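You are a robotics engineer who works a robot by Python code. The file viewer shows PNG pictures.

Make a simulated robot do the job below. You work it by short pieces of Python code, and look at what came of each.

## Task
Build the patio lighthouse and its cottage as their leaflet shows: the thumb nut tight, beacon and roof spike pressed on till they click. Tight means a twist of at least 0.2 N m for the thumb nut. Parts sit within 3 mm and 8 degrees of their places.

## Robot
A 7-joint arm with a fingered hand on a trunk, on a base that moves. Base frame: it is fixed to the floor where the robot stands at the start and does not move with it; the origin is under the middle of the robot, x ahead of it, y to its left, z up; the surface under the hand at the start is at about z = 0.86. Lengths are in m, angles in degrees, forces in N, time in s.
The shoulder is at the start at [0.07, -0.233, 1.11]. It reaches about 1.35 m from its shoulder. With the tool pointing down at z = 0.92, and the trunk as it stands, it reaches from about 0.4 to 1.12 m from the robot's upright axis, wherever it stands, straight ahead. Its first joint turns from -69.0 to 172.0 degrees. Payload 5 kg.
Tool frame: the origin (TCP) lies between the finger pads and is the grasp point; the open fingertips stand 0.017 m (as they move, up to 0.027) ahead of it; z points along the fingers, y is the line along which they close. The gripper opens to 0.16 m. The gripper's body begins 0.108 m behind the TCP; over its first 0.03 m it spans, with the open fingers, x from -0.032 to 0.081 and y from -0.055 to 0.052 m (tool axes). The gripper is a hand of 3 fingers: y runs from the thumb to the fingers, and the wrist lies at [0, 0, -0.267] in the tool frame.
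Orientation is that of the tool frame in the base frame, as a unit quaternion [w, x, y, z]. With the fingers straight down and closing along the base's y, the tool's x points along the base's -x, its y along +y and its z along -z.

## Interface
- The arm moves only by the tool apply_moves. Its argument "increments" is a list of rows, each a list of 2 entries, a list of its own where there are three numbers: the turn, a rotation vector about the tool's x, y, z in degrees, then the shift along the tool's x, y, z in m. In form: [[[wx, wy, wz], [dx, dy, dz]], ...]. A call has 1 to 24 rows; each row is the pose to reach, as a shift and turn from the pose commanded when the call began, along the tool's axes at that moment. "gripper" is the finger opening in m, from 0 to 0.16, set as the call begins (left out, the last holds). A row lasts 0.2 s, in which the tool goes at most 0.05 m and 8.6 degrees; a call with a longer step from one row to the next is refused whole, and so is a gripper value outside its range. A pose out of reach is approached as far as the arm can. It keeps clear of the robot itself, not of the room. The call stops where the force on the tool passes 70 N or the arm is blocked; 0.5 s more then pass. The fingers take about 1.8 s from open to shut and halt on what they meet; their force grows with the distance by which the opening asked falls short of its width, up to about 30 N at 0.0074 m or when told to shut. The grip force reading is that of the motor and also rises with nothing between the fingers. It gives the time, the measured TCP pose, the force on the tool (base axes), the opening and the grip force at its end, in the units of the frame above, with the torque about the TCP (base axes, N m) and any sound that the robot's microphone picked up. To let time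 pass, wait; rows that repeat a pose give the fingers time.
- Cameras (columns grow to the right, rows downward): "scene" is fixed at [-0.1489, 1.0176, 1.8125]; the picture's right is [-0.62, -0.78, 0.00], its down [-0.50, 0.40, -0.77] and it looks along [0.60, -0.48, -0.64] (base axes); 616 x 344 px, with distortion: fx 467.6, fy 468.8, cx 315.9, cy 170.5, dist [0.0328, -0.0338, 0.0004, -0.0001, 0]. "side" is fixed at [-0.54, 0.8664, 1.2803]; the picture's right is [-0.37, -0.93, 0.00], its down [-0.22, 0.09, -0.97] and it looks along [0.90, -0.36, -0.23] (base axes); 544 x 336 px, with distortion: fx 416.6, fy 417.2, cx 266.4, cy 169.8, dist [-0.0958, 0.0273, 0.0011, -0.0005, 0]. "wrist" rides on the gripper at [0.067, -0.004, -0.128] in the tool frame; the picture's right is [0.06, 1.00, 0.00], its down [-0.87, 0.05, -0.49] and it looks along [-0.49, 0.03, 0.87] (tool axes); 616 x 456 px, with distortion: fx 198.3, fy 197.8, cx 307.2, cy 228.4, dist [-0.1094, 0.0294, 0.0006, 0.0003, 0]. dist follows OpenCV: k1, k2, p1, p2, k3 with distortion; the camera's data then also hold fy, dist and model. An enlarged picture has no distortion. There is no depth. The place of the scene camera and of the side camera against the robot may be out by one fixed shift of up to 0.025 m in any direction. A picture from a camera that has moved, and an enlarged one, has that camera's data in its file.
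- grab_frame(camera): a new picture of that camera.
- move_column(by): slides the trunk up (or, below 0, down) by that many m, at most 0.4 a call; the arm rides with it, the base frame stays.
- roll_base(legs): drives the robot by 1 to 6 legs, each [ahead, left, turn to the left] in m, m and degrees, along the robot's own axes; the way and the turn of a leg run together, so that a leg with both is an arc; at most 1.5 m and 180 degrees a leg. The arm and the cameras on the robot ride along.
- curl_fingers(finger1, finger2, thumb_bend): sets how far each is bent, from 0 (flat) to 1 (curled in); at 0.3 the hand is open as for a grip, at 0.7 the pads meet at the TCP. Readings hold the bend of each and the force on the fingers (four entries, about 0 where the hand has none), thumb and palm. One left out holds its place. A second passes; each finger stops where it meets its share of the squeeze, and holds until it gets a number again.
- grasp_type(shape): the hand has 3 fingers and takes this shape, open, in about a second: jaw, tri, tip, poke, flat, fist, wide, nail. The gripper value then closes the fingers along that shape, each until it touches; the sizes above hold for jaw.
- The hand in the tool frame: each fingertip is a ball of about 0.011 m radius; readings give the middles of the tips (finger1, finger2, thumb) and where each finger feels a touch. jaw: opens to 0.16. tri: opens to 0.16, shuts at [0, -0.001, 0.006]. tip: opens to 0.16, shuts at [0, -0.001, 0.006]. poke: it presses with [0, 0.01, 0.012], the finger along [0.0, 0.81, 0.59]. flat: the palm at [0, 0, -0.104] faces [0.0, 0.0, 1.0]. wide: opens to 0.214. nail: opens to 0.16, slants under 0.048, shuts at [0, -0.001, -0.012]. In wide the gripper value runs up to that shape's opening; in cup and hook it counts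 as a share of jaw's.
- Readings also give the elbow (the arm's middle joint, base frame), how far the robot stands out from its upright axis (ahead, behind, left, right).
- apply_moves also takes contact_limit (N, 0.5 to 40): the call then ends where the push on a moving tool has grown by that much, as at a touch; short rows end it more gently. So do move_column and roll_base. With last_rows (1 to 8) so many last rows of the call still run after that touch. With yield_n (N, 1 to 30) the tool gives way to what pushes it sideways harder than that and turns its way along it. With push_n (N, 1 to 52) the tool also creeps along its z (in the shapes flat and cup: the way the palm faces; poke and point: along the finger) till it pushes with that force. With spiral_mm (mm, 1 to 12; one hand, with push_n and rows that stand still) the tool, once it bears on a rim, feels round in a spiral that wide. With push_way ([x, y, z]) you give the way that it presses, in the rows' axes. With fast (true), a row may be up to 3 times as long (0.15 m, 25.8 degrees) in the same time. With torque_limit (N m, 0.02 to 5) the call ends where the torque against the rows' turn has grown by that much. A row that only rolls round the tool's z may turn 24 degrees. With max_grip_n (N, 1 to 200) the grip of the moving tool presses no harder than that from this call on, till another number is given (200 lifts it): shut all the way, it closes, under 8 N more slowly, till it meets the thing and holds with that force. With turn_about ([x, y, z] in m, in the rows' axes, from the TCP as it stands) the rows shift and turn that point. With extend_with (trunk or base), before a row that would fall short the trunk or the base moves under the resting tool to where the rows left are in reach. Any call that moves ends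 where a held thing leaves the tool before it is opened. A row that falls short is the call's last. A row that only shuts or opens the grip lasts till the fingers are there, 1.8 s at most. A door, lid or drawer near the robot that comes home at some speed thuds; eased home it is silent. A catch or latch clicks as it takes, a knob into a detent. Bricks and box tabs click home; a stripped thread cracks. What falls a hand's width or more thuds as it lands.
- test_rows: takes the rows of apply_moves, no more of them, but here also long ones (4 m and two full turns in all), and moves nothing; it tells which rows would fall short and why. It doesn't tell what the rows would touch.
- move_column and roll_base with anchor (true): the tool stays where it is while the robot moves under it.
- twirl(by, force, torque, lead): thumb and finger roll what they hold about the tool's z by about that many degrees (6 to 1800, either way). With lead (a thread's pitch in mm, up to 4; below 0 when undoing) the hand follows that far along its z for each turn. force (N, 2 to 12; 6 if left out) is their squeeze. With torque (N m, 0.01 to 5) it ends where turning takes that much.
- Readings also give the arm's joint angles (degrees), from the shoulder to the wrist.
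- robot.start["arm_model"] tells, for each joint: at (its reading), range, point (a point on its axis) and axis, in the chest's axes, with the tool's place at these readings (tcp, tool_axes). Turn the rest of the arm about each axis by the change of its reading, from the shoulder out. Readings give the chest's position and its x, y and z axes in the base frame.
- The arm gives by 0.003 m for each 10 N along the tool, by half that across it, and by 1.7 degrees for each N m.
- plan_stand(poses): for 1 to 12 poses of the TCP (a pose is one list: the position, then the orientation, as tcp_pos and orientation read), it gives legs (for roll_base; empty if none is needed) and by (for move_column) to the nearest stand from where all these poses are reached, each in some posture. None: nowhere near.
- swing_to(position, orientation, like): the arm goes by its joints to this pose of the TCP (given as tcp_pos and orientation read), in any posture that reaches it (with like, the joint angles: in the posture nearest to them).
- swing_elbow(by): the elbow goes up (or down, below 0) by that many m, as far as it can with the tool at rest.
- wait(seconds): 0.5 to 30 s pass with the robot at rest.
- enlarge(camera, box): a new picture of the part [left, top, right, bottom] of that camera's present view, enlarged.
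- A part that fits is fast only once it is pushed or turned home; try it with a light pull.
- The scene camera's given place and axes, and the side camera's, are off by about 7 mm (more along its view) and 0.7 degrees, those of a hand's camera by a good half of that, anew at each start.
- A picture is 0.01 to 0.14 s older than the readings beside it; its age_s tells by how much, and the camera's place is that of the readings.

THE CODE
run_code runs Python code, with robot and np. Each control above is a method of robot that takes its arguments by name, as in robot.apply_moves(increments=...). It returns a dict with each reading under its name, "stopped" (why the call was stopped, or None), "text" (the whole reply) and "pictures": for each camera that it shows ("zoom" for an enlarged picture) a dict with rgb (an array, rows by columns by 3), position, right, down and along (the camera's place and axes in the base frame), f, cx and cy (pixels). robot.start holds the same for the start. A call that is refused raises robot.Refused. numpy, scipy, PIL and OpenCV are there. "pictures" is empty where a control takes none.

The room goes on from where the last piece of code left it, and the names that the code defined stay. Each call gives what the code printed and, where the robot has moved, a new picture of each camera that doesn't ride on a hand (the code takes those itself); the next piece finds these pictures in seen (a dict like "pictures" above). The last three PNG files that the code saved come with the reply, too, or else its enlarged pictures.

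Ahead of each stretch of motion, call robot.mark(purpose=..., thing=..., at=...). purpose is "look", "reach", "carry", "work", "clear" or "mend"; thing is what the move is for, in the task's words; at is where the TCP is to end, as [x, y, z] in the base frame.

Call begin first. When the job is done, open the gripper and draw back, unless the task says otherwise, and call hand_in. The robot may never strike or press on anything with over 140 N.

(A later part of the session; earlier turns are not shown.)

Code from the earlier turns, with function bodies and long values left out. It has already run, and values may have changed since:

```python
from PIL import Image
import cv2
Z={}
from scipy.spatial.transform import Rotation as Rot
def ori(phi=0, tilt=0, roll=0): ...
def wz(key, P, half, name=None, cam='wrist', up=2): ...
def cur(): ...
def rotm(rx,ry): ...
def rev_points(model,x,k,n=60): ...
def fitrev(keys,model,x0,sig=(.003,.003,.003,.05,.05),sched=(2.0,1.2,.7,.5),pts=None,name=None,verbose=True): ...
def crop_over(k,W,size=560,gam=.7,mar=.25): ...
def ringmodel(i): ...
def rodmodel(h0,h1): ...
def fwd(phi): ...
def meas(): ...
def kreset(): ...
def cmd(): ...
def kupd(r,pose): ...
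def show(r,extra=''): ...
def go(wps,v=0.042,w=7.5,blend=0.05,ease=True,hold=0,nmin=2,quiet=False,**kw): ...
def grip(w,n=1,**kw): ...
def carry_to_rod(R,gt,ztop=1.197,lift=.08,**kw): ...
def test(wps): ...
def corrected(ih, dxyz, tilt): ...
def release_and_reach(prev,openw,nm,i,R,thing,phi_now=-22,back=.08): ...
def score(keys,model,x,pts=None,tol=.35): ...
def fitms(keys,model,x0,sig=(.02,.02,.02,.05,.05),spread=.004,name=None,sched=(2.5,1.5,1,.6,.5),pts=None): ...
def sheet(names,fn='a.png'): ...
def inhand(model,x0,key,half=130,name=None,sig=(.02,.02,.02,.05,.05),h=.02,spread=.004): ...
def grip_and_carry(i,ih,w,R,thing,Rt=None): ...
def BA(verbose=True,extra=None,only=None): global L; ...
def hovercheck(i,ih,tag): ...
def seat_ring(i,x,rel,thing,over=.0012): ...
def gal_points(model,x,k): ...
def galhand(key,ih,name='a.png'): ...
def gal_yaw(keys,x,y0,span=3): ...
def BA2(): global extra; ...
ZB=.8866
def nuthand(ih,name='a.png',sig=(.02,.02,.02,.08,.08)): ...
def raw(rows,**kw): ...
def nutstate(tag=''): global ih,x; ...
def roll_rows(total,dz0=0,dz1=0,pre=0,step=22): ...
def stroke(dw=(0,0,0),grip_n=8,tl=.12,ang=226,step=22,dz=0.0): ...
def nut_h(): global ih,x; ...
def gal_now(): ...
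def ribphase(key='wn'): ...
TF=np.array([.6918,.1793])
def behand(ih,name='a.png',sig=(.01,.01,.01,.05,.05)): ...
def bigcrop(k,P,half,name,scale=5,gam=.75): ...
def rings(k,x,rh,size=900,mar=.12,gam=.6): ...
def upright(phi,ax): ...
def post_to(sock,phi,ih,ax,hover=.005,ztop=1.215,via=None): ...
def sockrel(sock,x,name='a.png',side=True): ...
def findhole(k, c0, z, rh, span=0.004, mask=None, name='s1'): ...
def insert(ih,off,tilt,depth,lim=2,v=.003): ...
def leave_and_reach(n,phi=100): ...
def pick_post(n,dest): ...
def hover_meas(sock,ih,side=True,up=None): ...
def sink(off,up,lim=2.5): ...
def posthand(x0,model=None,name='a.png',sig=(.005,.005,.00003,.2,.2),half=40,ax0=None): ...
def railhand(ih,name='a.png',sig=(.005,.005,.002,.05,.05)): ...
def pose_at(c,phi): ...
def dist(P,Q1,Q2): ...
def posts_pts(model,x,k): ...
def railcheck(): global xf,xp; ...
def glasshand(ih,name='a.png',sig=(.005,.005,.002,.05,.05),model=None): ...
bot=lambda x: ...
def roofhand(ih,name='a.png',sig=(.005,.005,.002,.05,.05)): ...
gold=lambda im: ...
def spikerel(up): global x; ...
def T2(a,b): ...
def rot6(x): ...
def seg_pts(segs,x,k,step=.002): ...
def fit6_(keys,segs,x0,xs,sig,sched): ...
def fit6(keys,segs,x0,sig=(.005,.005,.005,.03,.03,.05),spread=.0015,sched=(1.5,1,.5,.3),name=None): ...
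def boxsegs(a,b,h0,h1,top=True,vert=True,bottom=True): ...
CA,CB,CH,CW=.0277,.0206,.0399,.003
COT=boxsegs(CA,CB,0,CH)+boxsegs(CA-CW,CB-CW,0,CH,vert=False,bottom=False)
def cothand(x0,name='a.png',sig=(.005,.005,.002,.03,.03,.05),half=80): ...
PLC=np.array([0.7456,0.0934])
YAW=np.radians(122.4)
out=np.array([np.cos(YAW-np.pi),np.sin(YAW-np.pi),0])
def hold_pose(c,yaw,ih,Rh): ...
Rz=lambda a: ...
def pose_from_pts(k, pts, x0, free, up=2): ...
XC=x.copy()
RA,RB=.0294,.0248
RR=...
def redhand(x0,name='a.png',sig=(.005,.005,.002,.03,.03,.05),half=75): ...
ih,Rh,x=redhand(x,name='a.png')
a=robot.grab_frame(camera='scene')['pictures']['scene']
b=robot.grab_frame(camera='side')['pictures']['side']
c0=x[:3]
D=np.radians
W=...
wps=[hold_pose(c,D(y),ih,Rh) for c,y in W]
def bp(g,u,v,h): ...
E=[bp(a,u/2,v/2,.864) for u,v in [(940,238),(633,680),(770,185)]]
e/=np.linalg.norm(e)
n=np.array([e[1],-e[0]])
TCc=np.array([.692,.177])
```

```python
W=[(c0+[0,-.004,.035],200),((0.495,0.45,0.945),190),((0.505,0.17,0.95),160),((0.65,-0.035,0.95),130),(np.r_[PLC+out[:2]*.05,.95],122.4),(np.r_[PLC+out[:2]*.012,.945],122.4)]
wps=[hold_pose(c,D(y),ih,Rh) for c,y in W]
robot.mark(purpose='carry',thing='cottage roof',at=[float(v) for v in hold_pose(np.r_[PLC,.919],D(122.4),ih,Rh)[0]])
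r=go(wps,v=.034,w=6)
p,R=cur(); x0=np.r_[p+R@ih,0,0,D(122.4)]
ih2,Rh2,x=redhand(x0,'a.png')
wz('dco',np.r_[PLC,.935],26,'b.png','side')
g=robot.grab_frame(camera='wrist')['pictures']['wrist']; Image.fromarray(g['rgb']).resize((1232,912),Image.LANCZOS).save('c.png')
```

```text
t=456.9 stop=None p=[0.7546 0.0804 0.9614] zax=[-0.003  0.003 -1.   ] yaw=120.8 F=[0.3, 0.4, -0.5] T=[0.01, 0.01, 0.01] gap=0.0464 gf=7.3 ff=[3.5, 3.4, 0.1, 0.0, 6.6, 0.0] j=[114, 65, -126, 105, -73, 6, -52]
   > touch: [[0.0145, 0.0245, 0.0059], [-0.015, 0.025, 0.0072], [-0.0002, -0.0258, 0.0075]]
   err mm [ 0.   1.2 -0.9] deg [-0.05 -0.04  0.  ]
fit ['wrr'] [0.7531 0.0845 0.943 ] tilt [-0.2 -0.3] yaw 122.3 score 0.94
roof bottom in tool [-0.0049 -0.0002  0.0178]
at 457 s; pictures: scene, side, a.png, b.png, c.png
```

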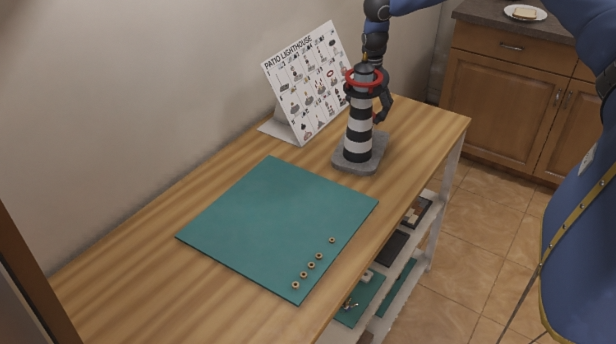

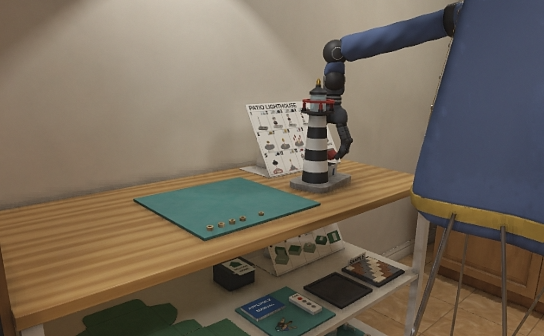

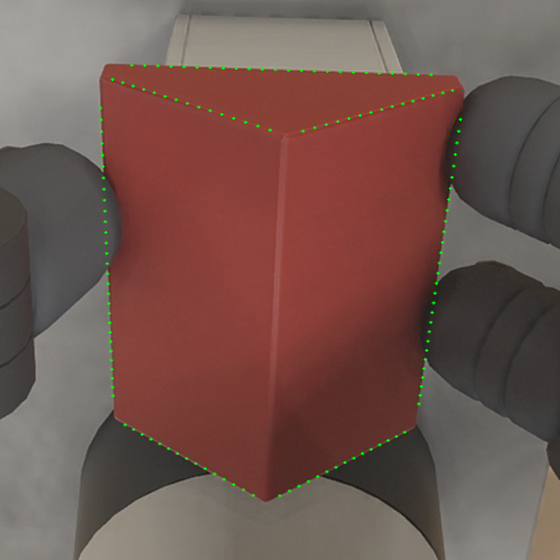

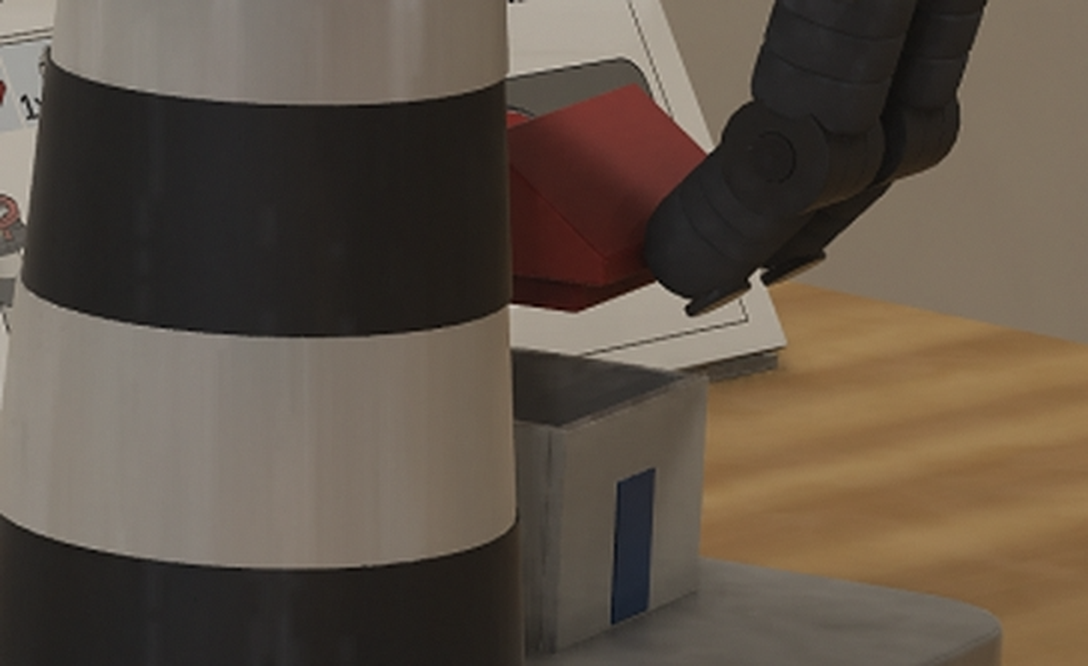

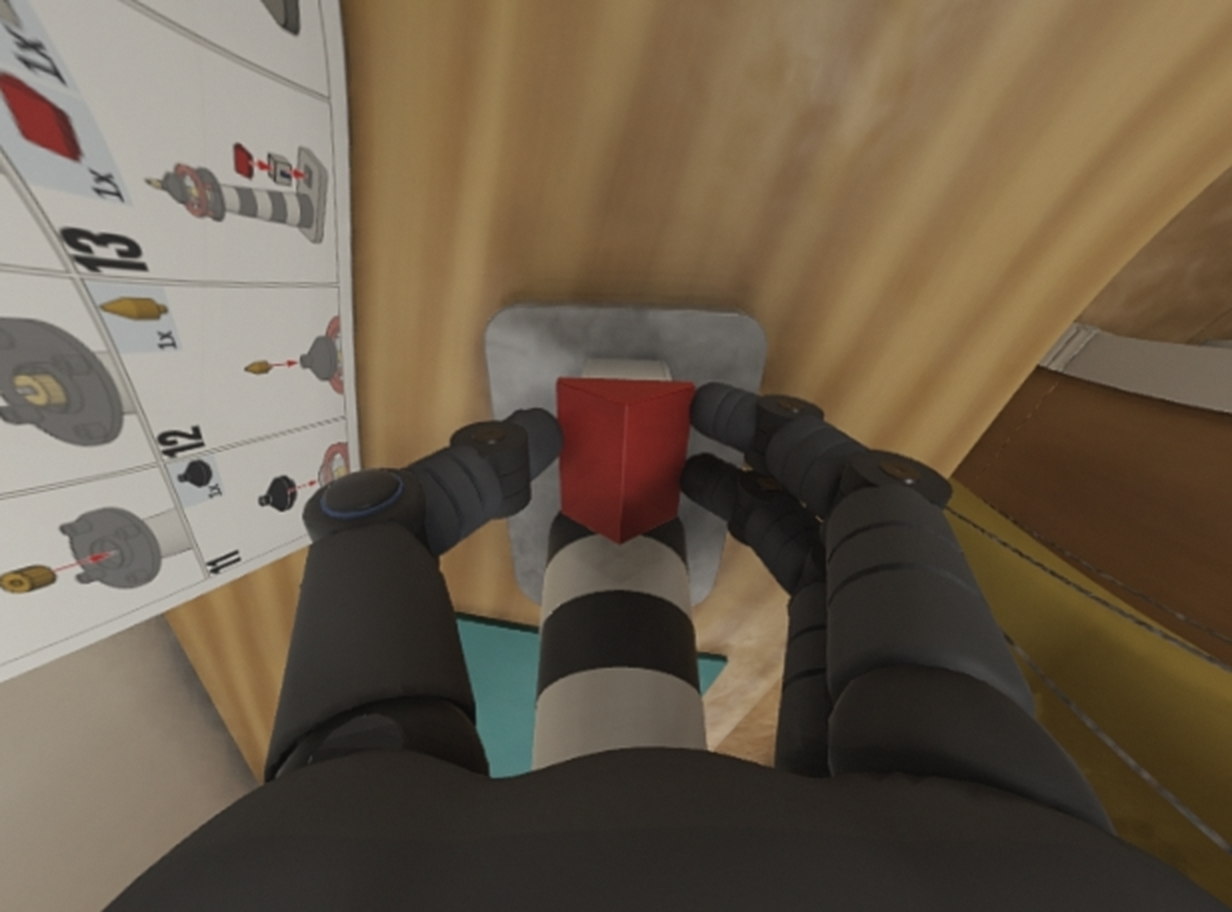

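```python
ih,Rh=ih2,Rh2
print(COT)
wz('wcw',np.r_[XC[:2]+out[:2]*.028,.9],42,'a.png')
g=Z['wcw']; print(g['rgb'].shape)
def draw(k,segs,x6,name,col=(0,255,0),img=None):
    im=np.array(Image.fromarray(Z[k]['rgb']).resize((Z[k]['rgb'].shape[1]*2,Z[k]['rgb'].shape[0]*2),Image.LANCZOS)) if img is None else img
    return im
```

```text
[((-0.0277, 0.0206, 0.0399), (0.0277, 0.0206, 0.0399), None), ((0.0277, -0.0206, 0.0399), (0.0277, 0.0206, 0.0399), None), ((-0.0277, 0.0206, 0), (0.0277, 0.0206, 0), [(0, 1, 0)]), ((0.0277, -0.0206, 0), (0.0277, 0.0206, 0), [(1, 0, 0)]), ((0.0277, 0.0206, 0), (0.0277, 0.0206, 0.0399), [(1, 0, 0), (0, 1, 0)]), ((0.0277, -0.0206, 0), (0.0277, -0.0206, 0.0399), [(1, 0, 0), (0, -1, 0)]), ((-0.0277, -0.0206, 0.0399), (0.0277, -0.0206, 0.0399), None), ((-0.0277, -0.0206, 0.0399), (-0.0277, 0.0206, 0.0399), None), ((-0.0277, -0.0206, 0), (0.0277, -0.0206, 0), [(0, -1, 0)]), ((-0.0277, -0.0206, 0), (-0.0277, 0.0206, 0), [(-1, 0, 0)]), ((-0.0277, 0.0206, 0), (-0.0277, 0.0206, 0.0399), [(-1, 0, 0), (0, 1, 0)]), ((-0.0277, -0.0206, 0), (-0.0277, -0.0206, 0.0399), [(-1, 0, 0), (0, -1, 0)]), ((-0.0247, 0.0176, 0.0399), (0.0247, 0.0176, 0.0399), None), ((0.0247, -0.0176, 0.0399), (0.0247, 0.0176, 0.0399), None), ((-0.0247, -0.0176, 0.0399), (0.0247, -0.0176, 0.0399), None), ((-0.0247, -0.0176, 0.0399), (-0.0247, 0.0176, 0.0399), None)]
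(456, 616, 3)
at 457 s; pictures: a.png
```

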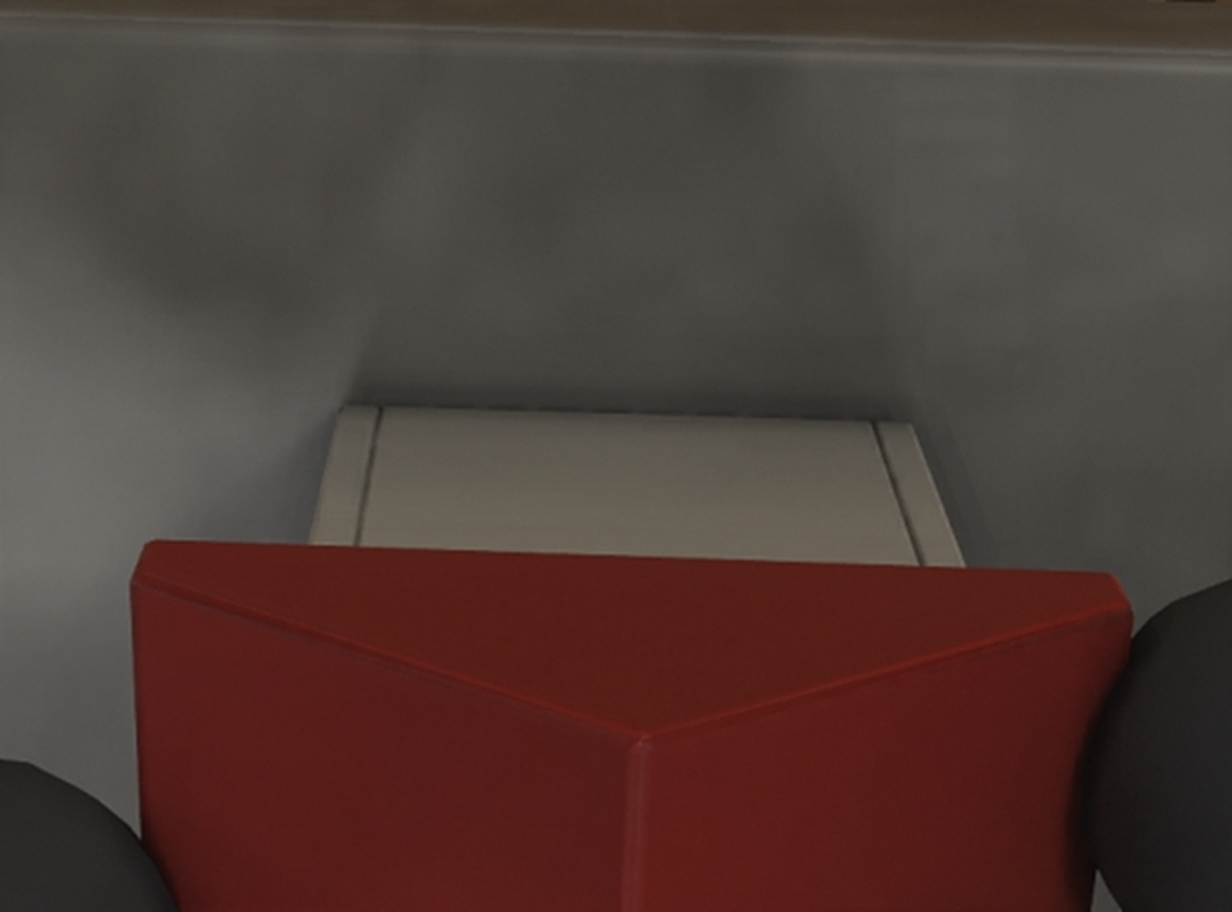

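```python
pts=[((-CA,-CB,0),(341,405)),((-CA,CB,0),(912,422))]
for zz in (.8852,.8866):
    xc=pose_from_pts('wcw',pts,np.r_[XC[:2],zz,0,0,XC[5]],[0,1,5]); print(zz,xc[:3].round(4),np.degrees(xc[5]).round(2))
xc2=pose_from_pts('wcw',pts,np.r_[XC[:3],0,0,XC[5]],[0,1,2,5]); print(xc2[:3].round(4),np.degrees(xc2[5]).round(2))
print('roof',x[:3].round(4),np.degrees(x[3:]).round(2))
# side camera: roof and walls
xs=x.copy(); xs[:3]+=[-.0029,.003,0]
k='dco'
xw=np.r_[.7443,.0951,ZB,0,0,XC[5]]
W=np.vstack([seg_pts(COT,xw,k)[0]@rot6(xw).T+xw[:3], seg_pts(RR,xs,k)[0]@rot6(xs).T+xs[:3]])
Image.fromarray(crop_over(k,W,size=900,mar=.1)).save('b.png')
print(RR)
```

```text
wcw res px [ 1.1 -0.  -1.1 -0.1]
0.8852 [0.7459 0.0919 0.8852] 122.53
wcw res px [ 0.1  0.  -0.1 -0. ]
0.8866 [0.7462 0.0916 0.8866] 122.53
wcw res px [ 0.  0. -0. -0.]
[0.7462 0.0916 0.8867] 122.53
roof [0.7531 0.0845 0.943 ] [ -0.23  -0.27 122.28]
[((-0.0294, 0, 0.0305), (0.0294, 0, 0.0305), None, 'sd'), ((-0.0294, 0.0248, 0.0118), (0.0294, 0.0248, 0.0118), [(0, np.float64(0.6020585309780917), np.float64(0.7984519555217472)), (0, 1, 0)]), ((-0.0294, 0.0248, 0.0074), (0.0294, 0.0248, 0.0074), [(0, 1, 0)]), ((0.0294, -0.0248, 0.0074), (0.0294, 0.0248, 0.0074), [(1, 0, 0)]), ((0.0294, 0.0248, 0.0118), (0.0294, 0, 0.0305), [(0, np.float64(0.6020585309780917), np.float64(0.7984519555217472)), (1, 0, 0)]), ((-0.0294, 0.0248, 0.0118), (-0.0294, 0, 0.0305), [(0, np.float64(0.6020585309780917), np.float64(0.7984519555217472)), (-1, 0, 0)]), ((-0.0294, -0.0248, 0.0118), (0.0294, -0.0248, 0.0118), [(0, np.float64(-0.6020585309780917), np.float64(0.7984519555217472)), (0, -1, 0)]), ((-0.0294, -0.0248, 0.0074), (0.0294, -0.0248, 0.0074), [(0, -1, 0)]), ((-0.0294, -0.0248, 0.0074), (-0.0294, 0.0248, 0.0074), [(-1, 0, 0)]), ((0.0294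, -0.0248, 0.0118), (0.0294, 0, 0.0305), [(0, np.float64(-0.6020585309780917), np.float64(0.7984519555217472)), (1, 0, 0)]), ((-0.0294, -0.0248, 0.0118), (-0.0294, 0, 0.0305), [(0, np.float64(-0.6020585309780917), np.float64(0.7984519555217472)), (-1, 0, 0)])]
at 457 s; pictures: b.png
```

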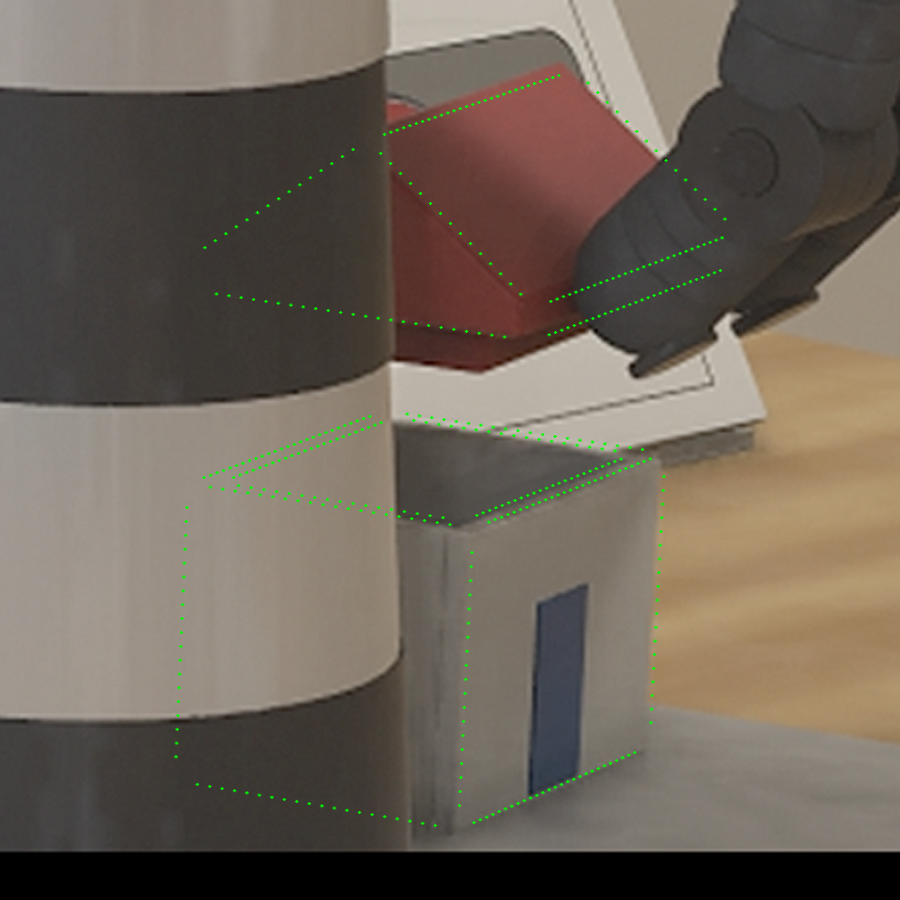

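```python
XC2=xc2.copy()
p,R=cmd(); pm,Rm=cur()
d=np.r_[XC2[:2]-x[:2],.9305-x[2]]
dR=Rot.from_euler('z',XC2[5]).as_matrix()@rot6(x).T
Rn=dR@R; pn=p+d+(R@ih-Rn@ih)
print(pn,d)
r=go([(pn+[0,0,.006]-np.r_[d[:2]*.1,0],Rn),(pn,Rn)],v=.006,w=3)
p,R=cur(); x0=np.r_[p+R@ih,0,0,XC2[5]]
ih2,Rh2,x=redhand(x0,'a.png')
wz('wcw',np.r_[XC[:2]+out[:2]*.028,.9],42,'c.png')
wz('dco',np.r_[PLC,.925],20,'b.png','side')
```

```text
[0.7479 0.0869 0.9492] [-0.0069  0.0071 -0.0125]
t=458.1 stop=None p=[0.7479 0.0878 0.9493] zax=[-0.011  0.005 -1.   ] yaw=121.2 F=[1.3, -0.4, -0.3] T=[-0.03, -0.01, 0.03] gap=0.0464 gf=7.2 ff=[3.5, 3.4, 0.0, 0.0, 6.6, 0.1] j=[112, 64, -126, 106, -72, 5, -52]
   > touch: [[0.0155, 0.0239, 0.0064], [-0.0144, 0.0246, 0.0072], [-0.0002, -0.0263, 0.0072]]
   err mm [0.  0.4 0. ] deg [-0.05  0.03  0.04]
fit ['wrr'] [0.7461 0.0914 0.9309] tilt [-0.1  0.2] yaw 122.6 score 0.9
roof bottom in tool [-0.0049 -0.0002  0.0177]
at 458 s; pictures: scene, side, a.png, c.png, b.png
```

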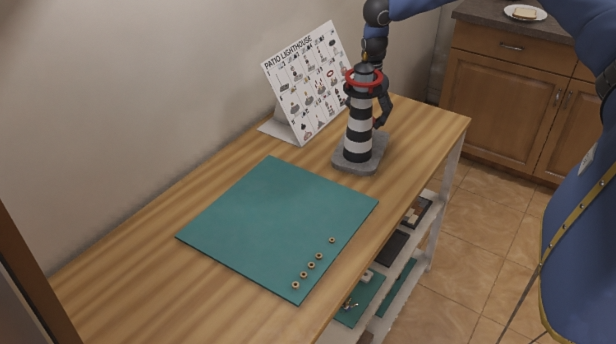

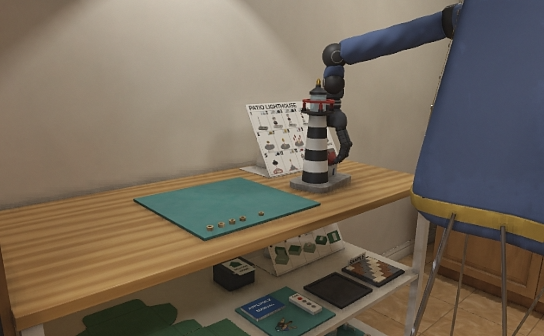

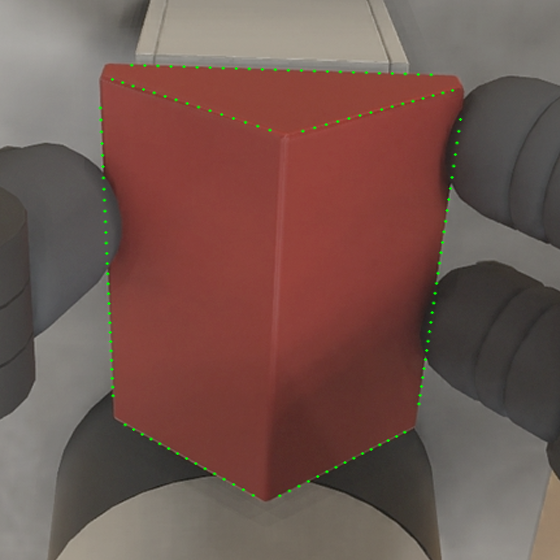

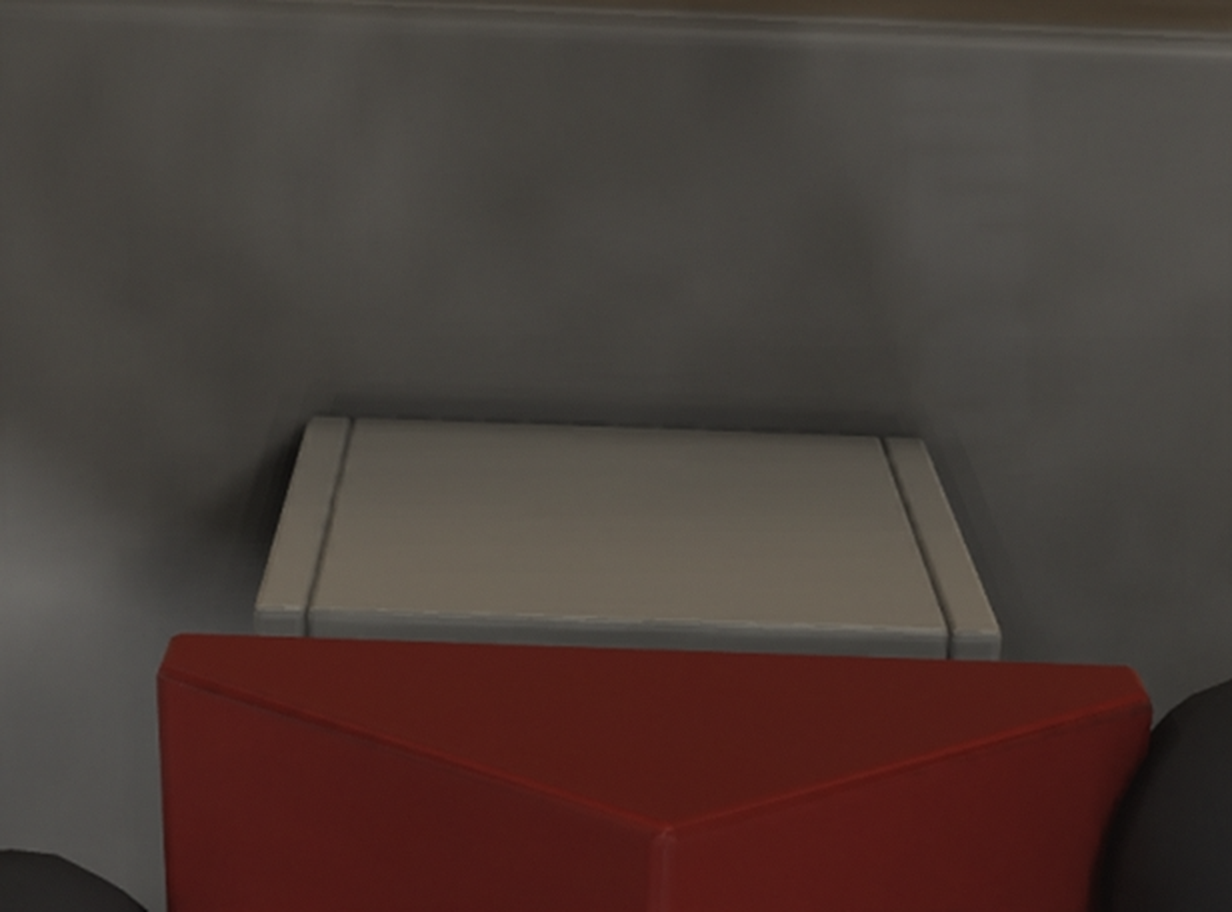

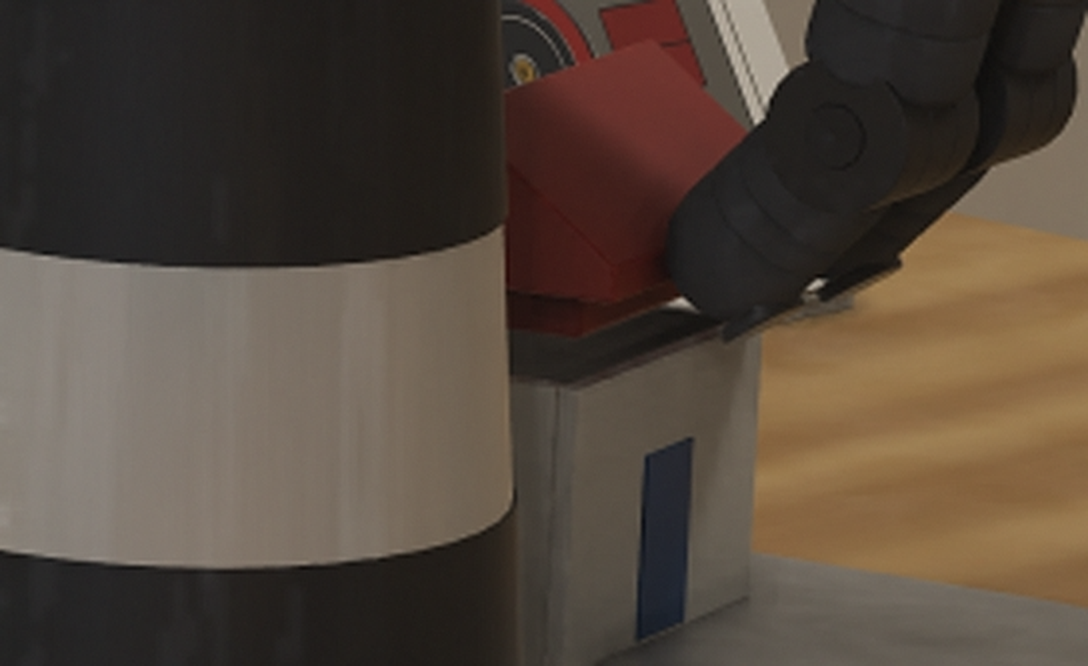

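```python
ih,Rh=ih2,Rh2
pts=[((-CA,-CB,0),(310,417)),((-CA,CB,0),(922,440)),((-CA,-CB,CH),(255,607)),((-CA,CB,CH),(1000,634))]
xc=pose_from_pts('wcw',pts,XC2,[0,1,2,5]); print(xc[:3].round(4),np.degrees(xc[5]).round(2))
pr=[((-RA,-RB,.0074),(172,634)),((-RA,RB,.0074),(1133,667)),((-RA,-RB,.0118),(157,678)),((-RA,RB,.0118),(1152,710)),((-RA,0,.0305),(665,828))]
xr=pose_from_pts('wcw',pr,x,[0,1,2,5]); print(xr[:3].round(4),np.degrees(xr[5]).round(2))
print('local offset roof-walls',(rot6(xc).T@(xr[:3]-xc[:3])*1000).round(1),(rot6(xc).T@(x[:3]-xc[:3])*1000).round(1))
k='dco'
xw=np.r_[.7443,.0951,ZB,0,0,XC[5]]; xs=x.copy(); xs[:3]+=xw[:3]-xc[:3]
W=np.vstack([seg_pts(COT,xw,k)[0]@rot6(xw).T+xw[:3], seg_pts(RR,xs,k)[0]@rot6(xs).T+xs[:3]])
Image.fromarray(crop_over(k,W,size=1000,mar=.05)).save('b.png')
Image.fromarray(cv2.resize((255*(Z[k]['rgb']/255.)**.55).astype(np.uint8)[100:230,240:400],None,fx=7,fy=7,interpolation=cv2.INTER_CUBIC)).save('a.png')
```

```text
wcw res px [ 0.3 -1.  -0.8 -1.1  0.3  0.9  0.1  0.8]
[0.7463 0.0929 0.8858] 122.37
wcw res px [-1.1  2.9  0.6  2.4  0.9 -4.3 -1.3 -4.   0.8  2.8]
[0.7457 0.0919 0.9297] 122.59
local offset roof-walls [-0.4  1.  43.9] [-1.1  1.  45. ]
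at 458 s; pictures: b.png, a.png
```

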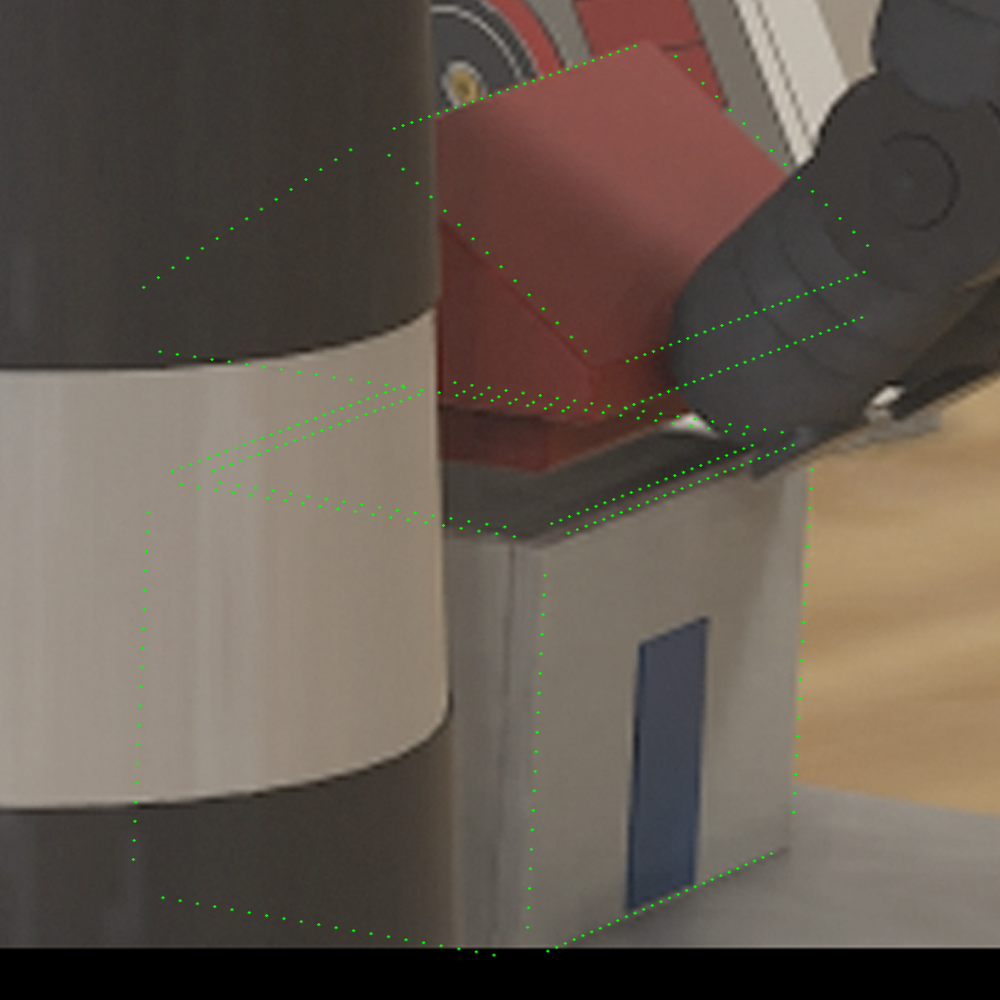

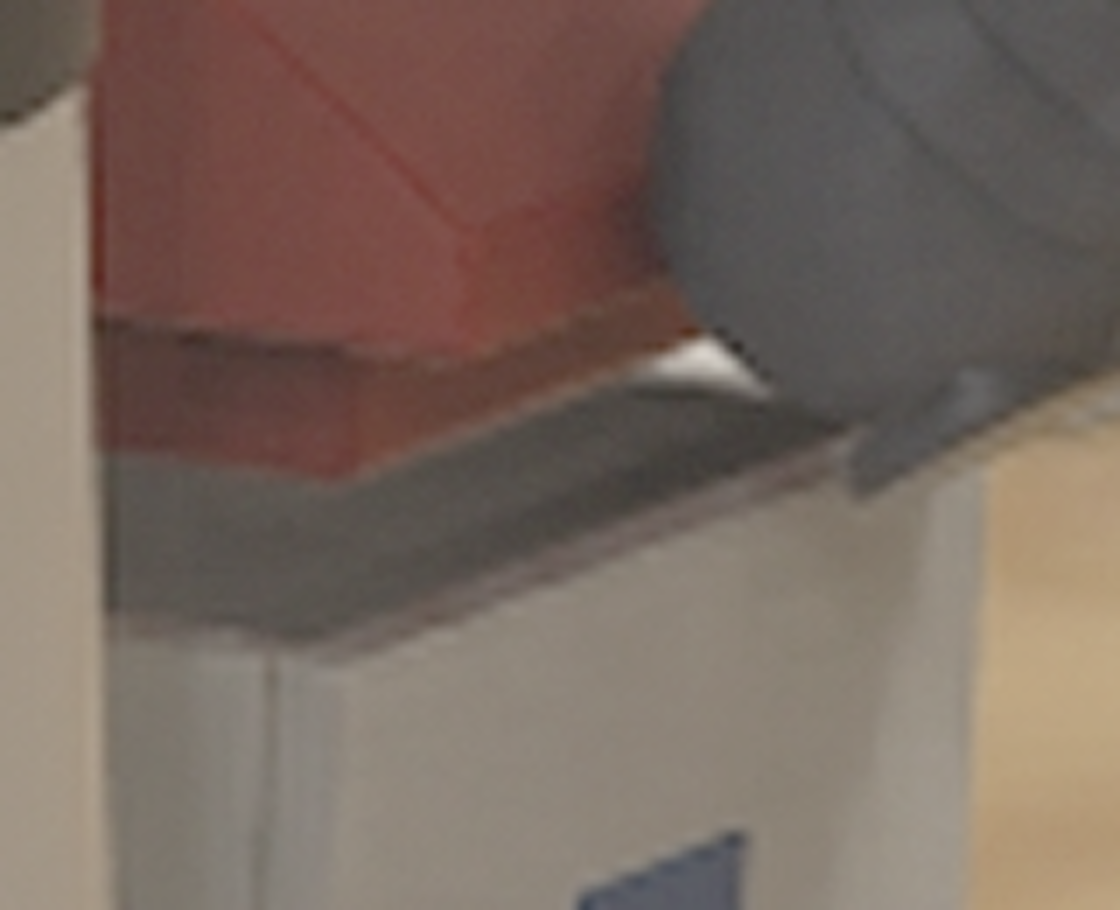

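```python
p,R=cmd()
dd=rot6(xc)@np.array([.0007,-.0010,0])
p1=p+dd+[0,0,-.002]; p2=p+dd+[0,0,-.0155]
r=go([(p1,R),(p2,R)],v=.002,blend=.001,contact_limit=2.5)
p,R=cur(); x0=np.r_[p+R@ih,0,0,XC2[5]]
ih2,Rh2,x=redhand(x0,'a.png')
wz('wcw',np.r_[XC[:2]+out[:2]*.028,.9],42,'c.png')
wz('dco',np.r_[PLC,.925],20,'b.png','side')
```

```text
t=460.5 stop=stopped in row 10: the force on the tool changed by as much as was asked; the commanded pose now lies on the row's line, as far along as the tool got p=[0.7492 0.0884 0.937 ] zax=[-0.01   0.006 -1.   ] yaw=121.2 F=[-0.1, -0.6, 1.9] T=[0.03, -0.04, -0.02] gap=0.0459 gf=8.5 ff=[2.7, 3.9, 0.0, 0.1, 6.8, 0.0] j=[111, 64, -126, 105, -71, 4, -52]
   > touch: [[0.015, 0.0241, 0.007], [-0.0159, 0.0246, 0.0071], [-0.0001, -0.0262, 0.0071]]
   > stopped in row 10: the force on the tool changed by as much as was asked; the commanded pose now lies on the row's line, as far along as the tool got
   err mm [ 0.9 -0.1  3.2] deg [-0.07  0.02  0.08]
fit ['wrr'] [0.7472 0.092  0.9198] tilt [0.2 0.2] yaw 122.4 score 0.9
roof bottom in tool [-0.0048 -0.0002  0.0176]
at 461 s; pictures: scene, side, a.png, c.png, b.png
```

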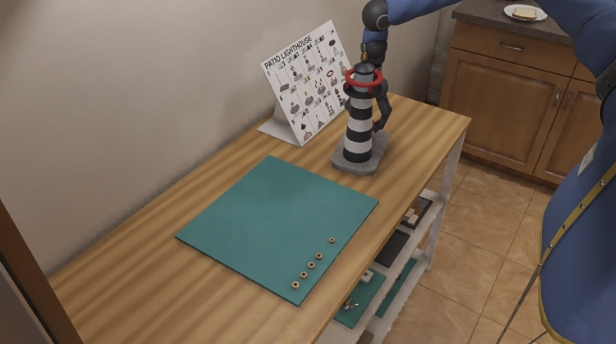

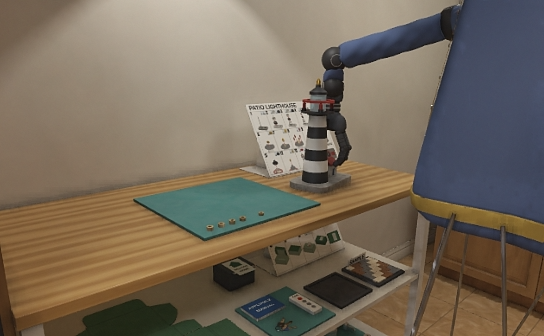

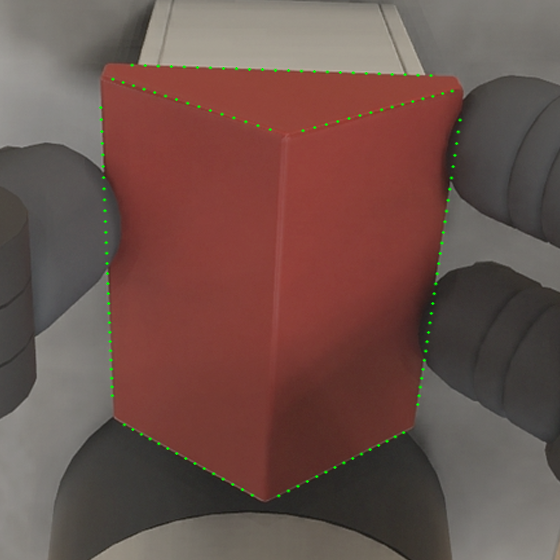

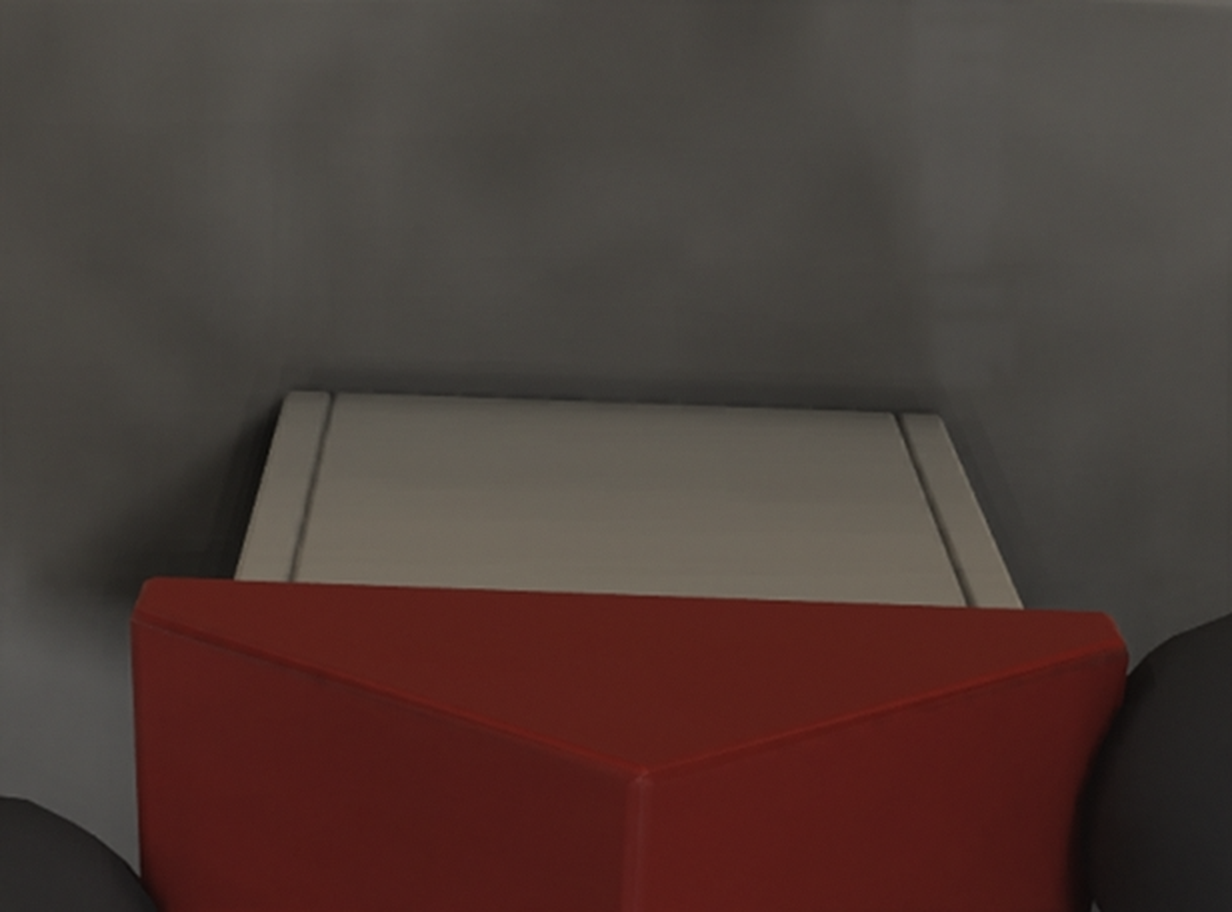

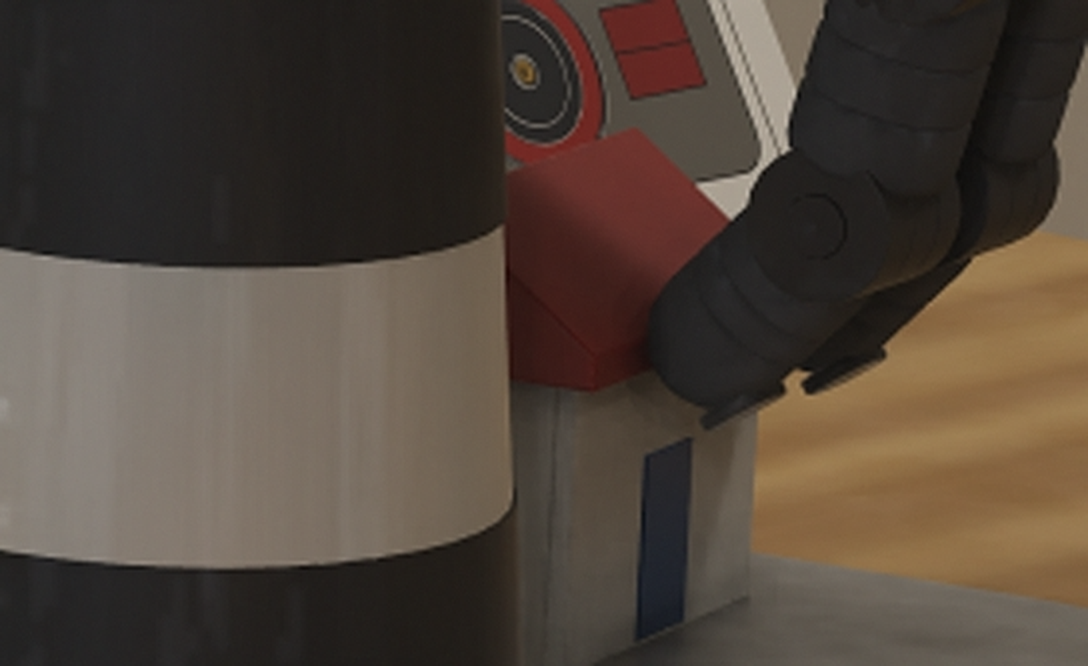

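```python
p,R=cmd()
pe=np.array([0.72,-0.11,1.07])
robot.mark(purpose='clear',thing='cottage roof',at=[float(v) for v in pe])
grip(0.066)
wps=[(p+out*.003+[0,0,.032],R),(p+out*.05+[0,0,.07],R),(pe,ori(105,0,0))]
test(wps)
r=go(wps,v=.028,w=5,blend=.02,gripper=0.085)
wz('dco',np.r_[PLC,.925],20,'a.png','side')
wz('wfin',np.r_[PLC,.93],70,'b.png')
wz('dall',np.r_[TF,1.04],105,'c.png','side')
```

```text
t=461.7 stop=None p=[0.7491 0.0883 0.9367] zax=[-0.013  0.007 -1.   ] yaw=121.1 F=[0.05, 0.19, 0.7] T=[0.01, -0.01, 0.0] gap=0.0651 gf=0.0 ff=[0.0, 0.0, 0.0, 0.0, 0.1, 0.0] j=[111, 64, -126, 105, -71, 5, -52]
would fall short: row 3 (row 3: joint 3, 5 at its end (1 is at the shoulder); short by 0.042 m and 4.0 degrees; another posture of the arm reaches the last pose; with extend_with the robot looks for a place from which the rows are in reach)
fingertips at the last pose, as now bent (base frame): [[0.681, -0.135, 1.063], [0.673, -0.106, 1.063], [0.762, -0.098, 1.065]]
!! far from commanded [ 13.6607  37.2197 -15.3012]
t=464.6 stop=None p=[ 0.7337 -0.0728  1.0547] zax=[-0.001  0.004 -1.   ] yaw=108.7 F=[-0.2, 0.0, -0.4] T=[0.02, -0.01, -0.02] gap=0.0846 gf=0.2 ff=[0.0, 0.0, 0.1, 0.0, 0.1, 0.0] j=[144, 78, -145, 109, -85, 8, -52]
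   > out of reach, approached as far as the arm can: row 10 (row 10: joint 3, 5 at its end (1 is at the shoulder); short by 0.015 m and 1.0 degrees)
   err mm [ 7.6 20.6 -8.5] deg [0.09 0.02 1.45]
at 465 s; pictures: scene, side, a.png, b.png, c.png
```

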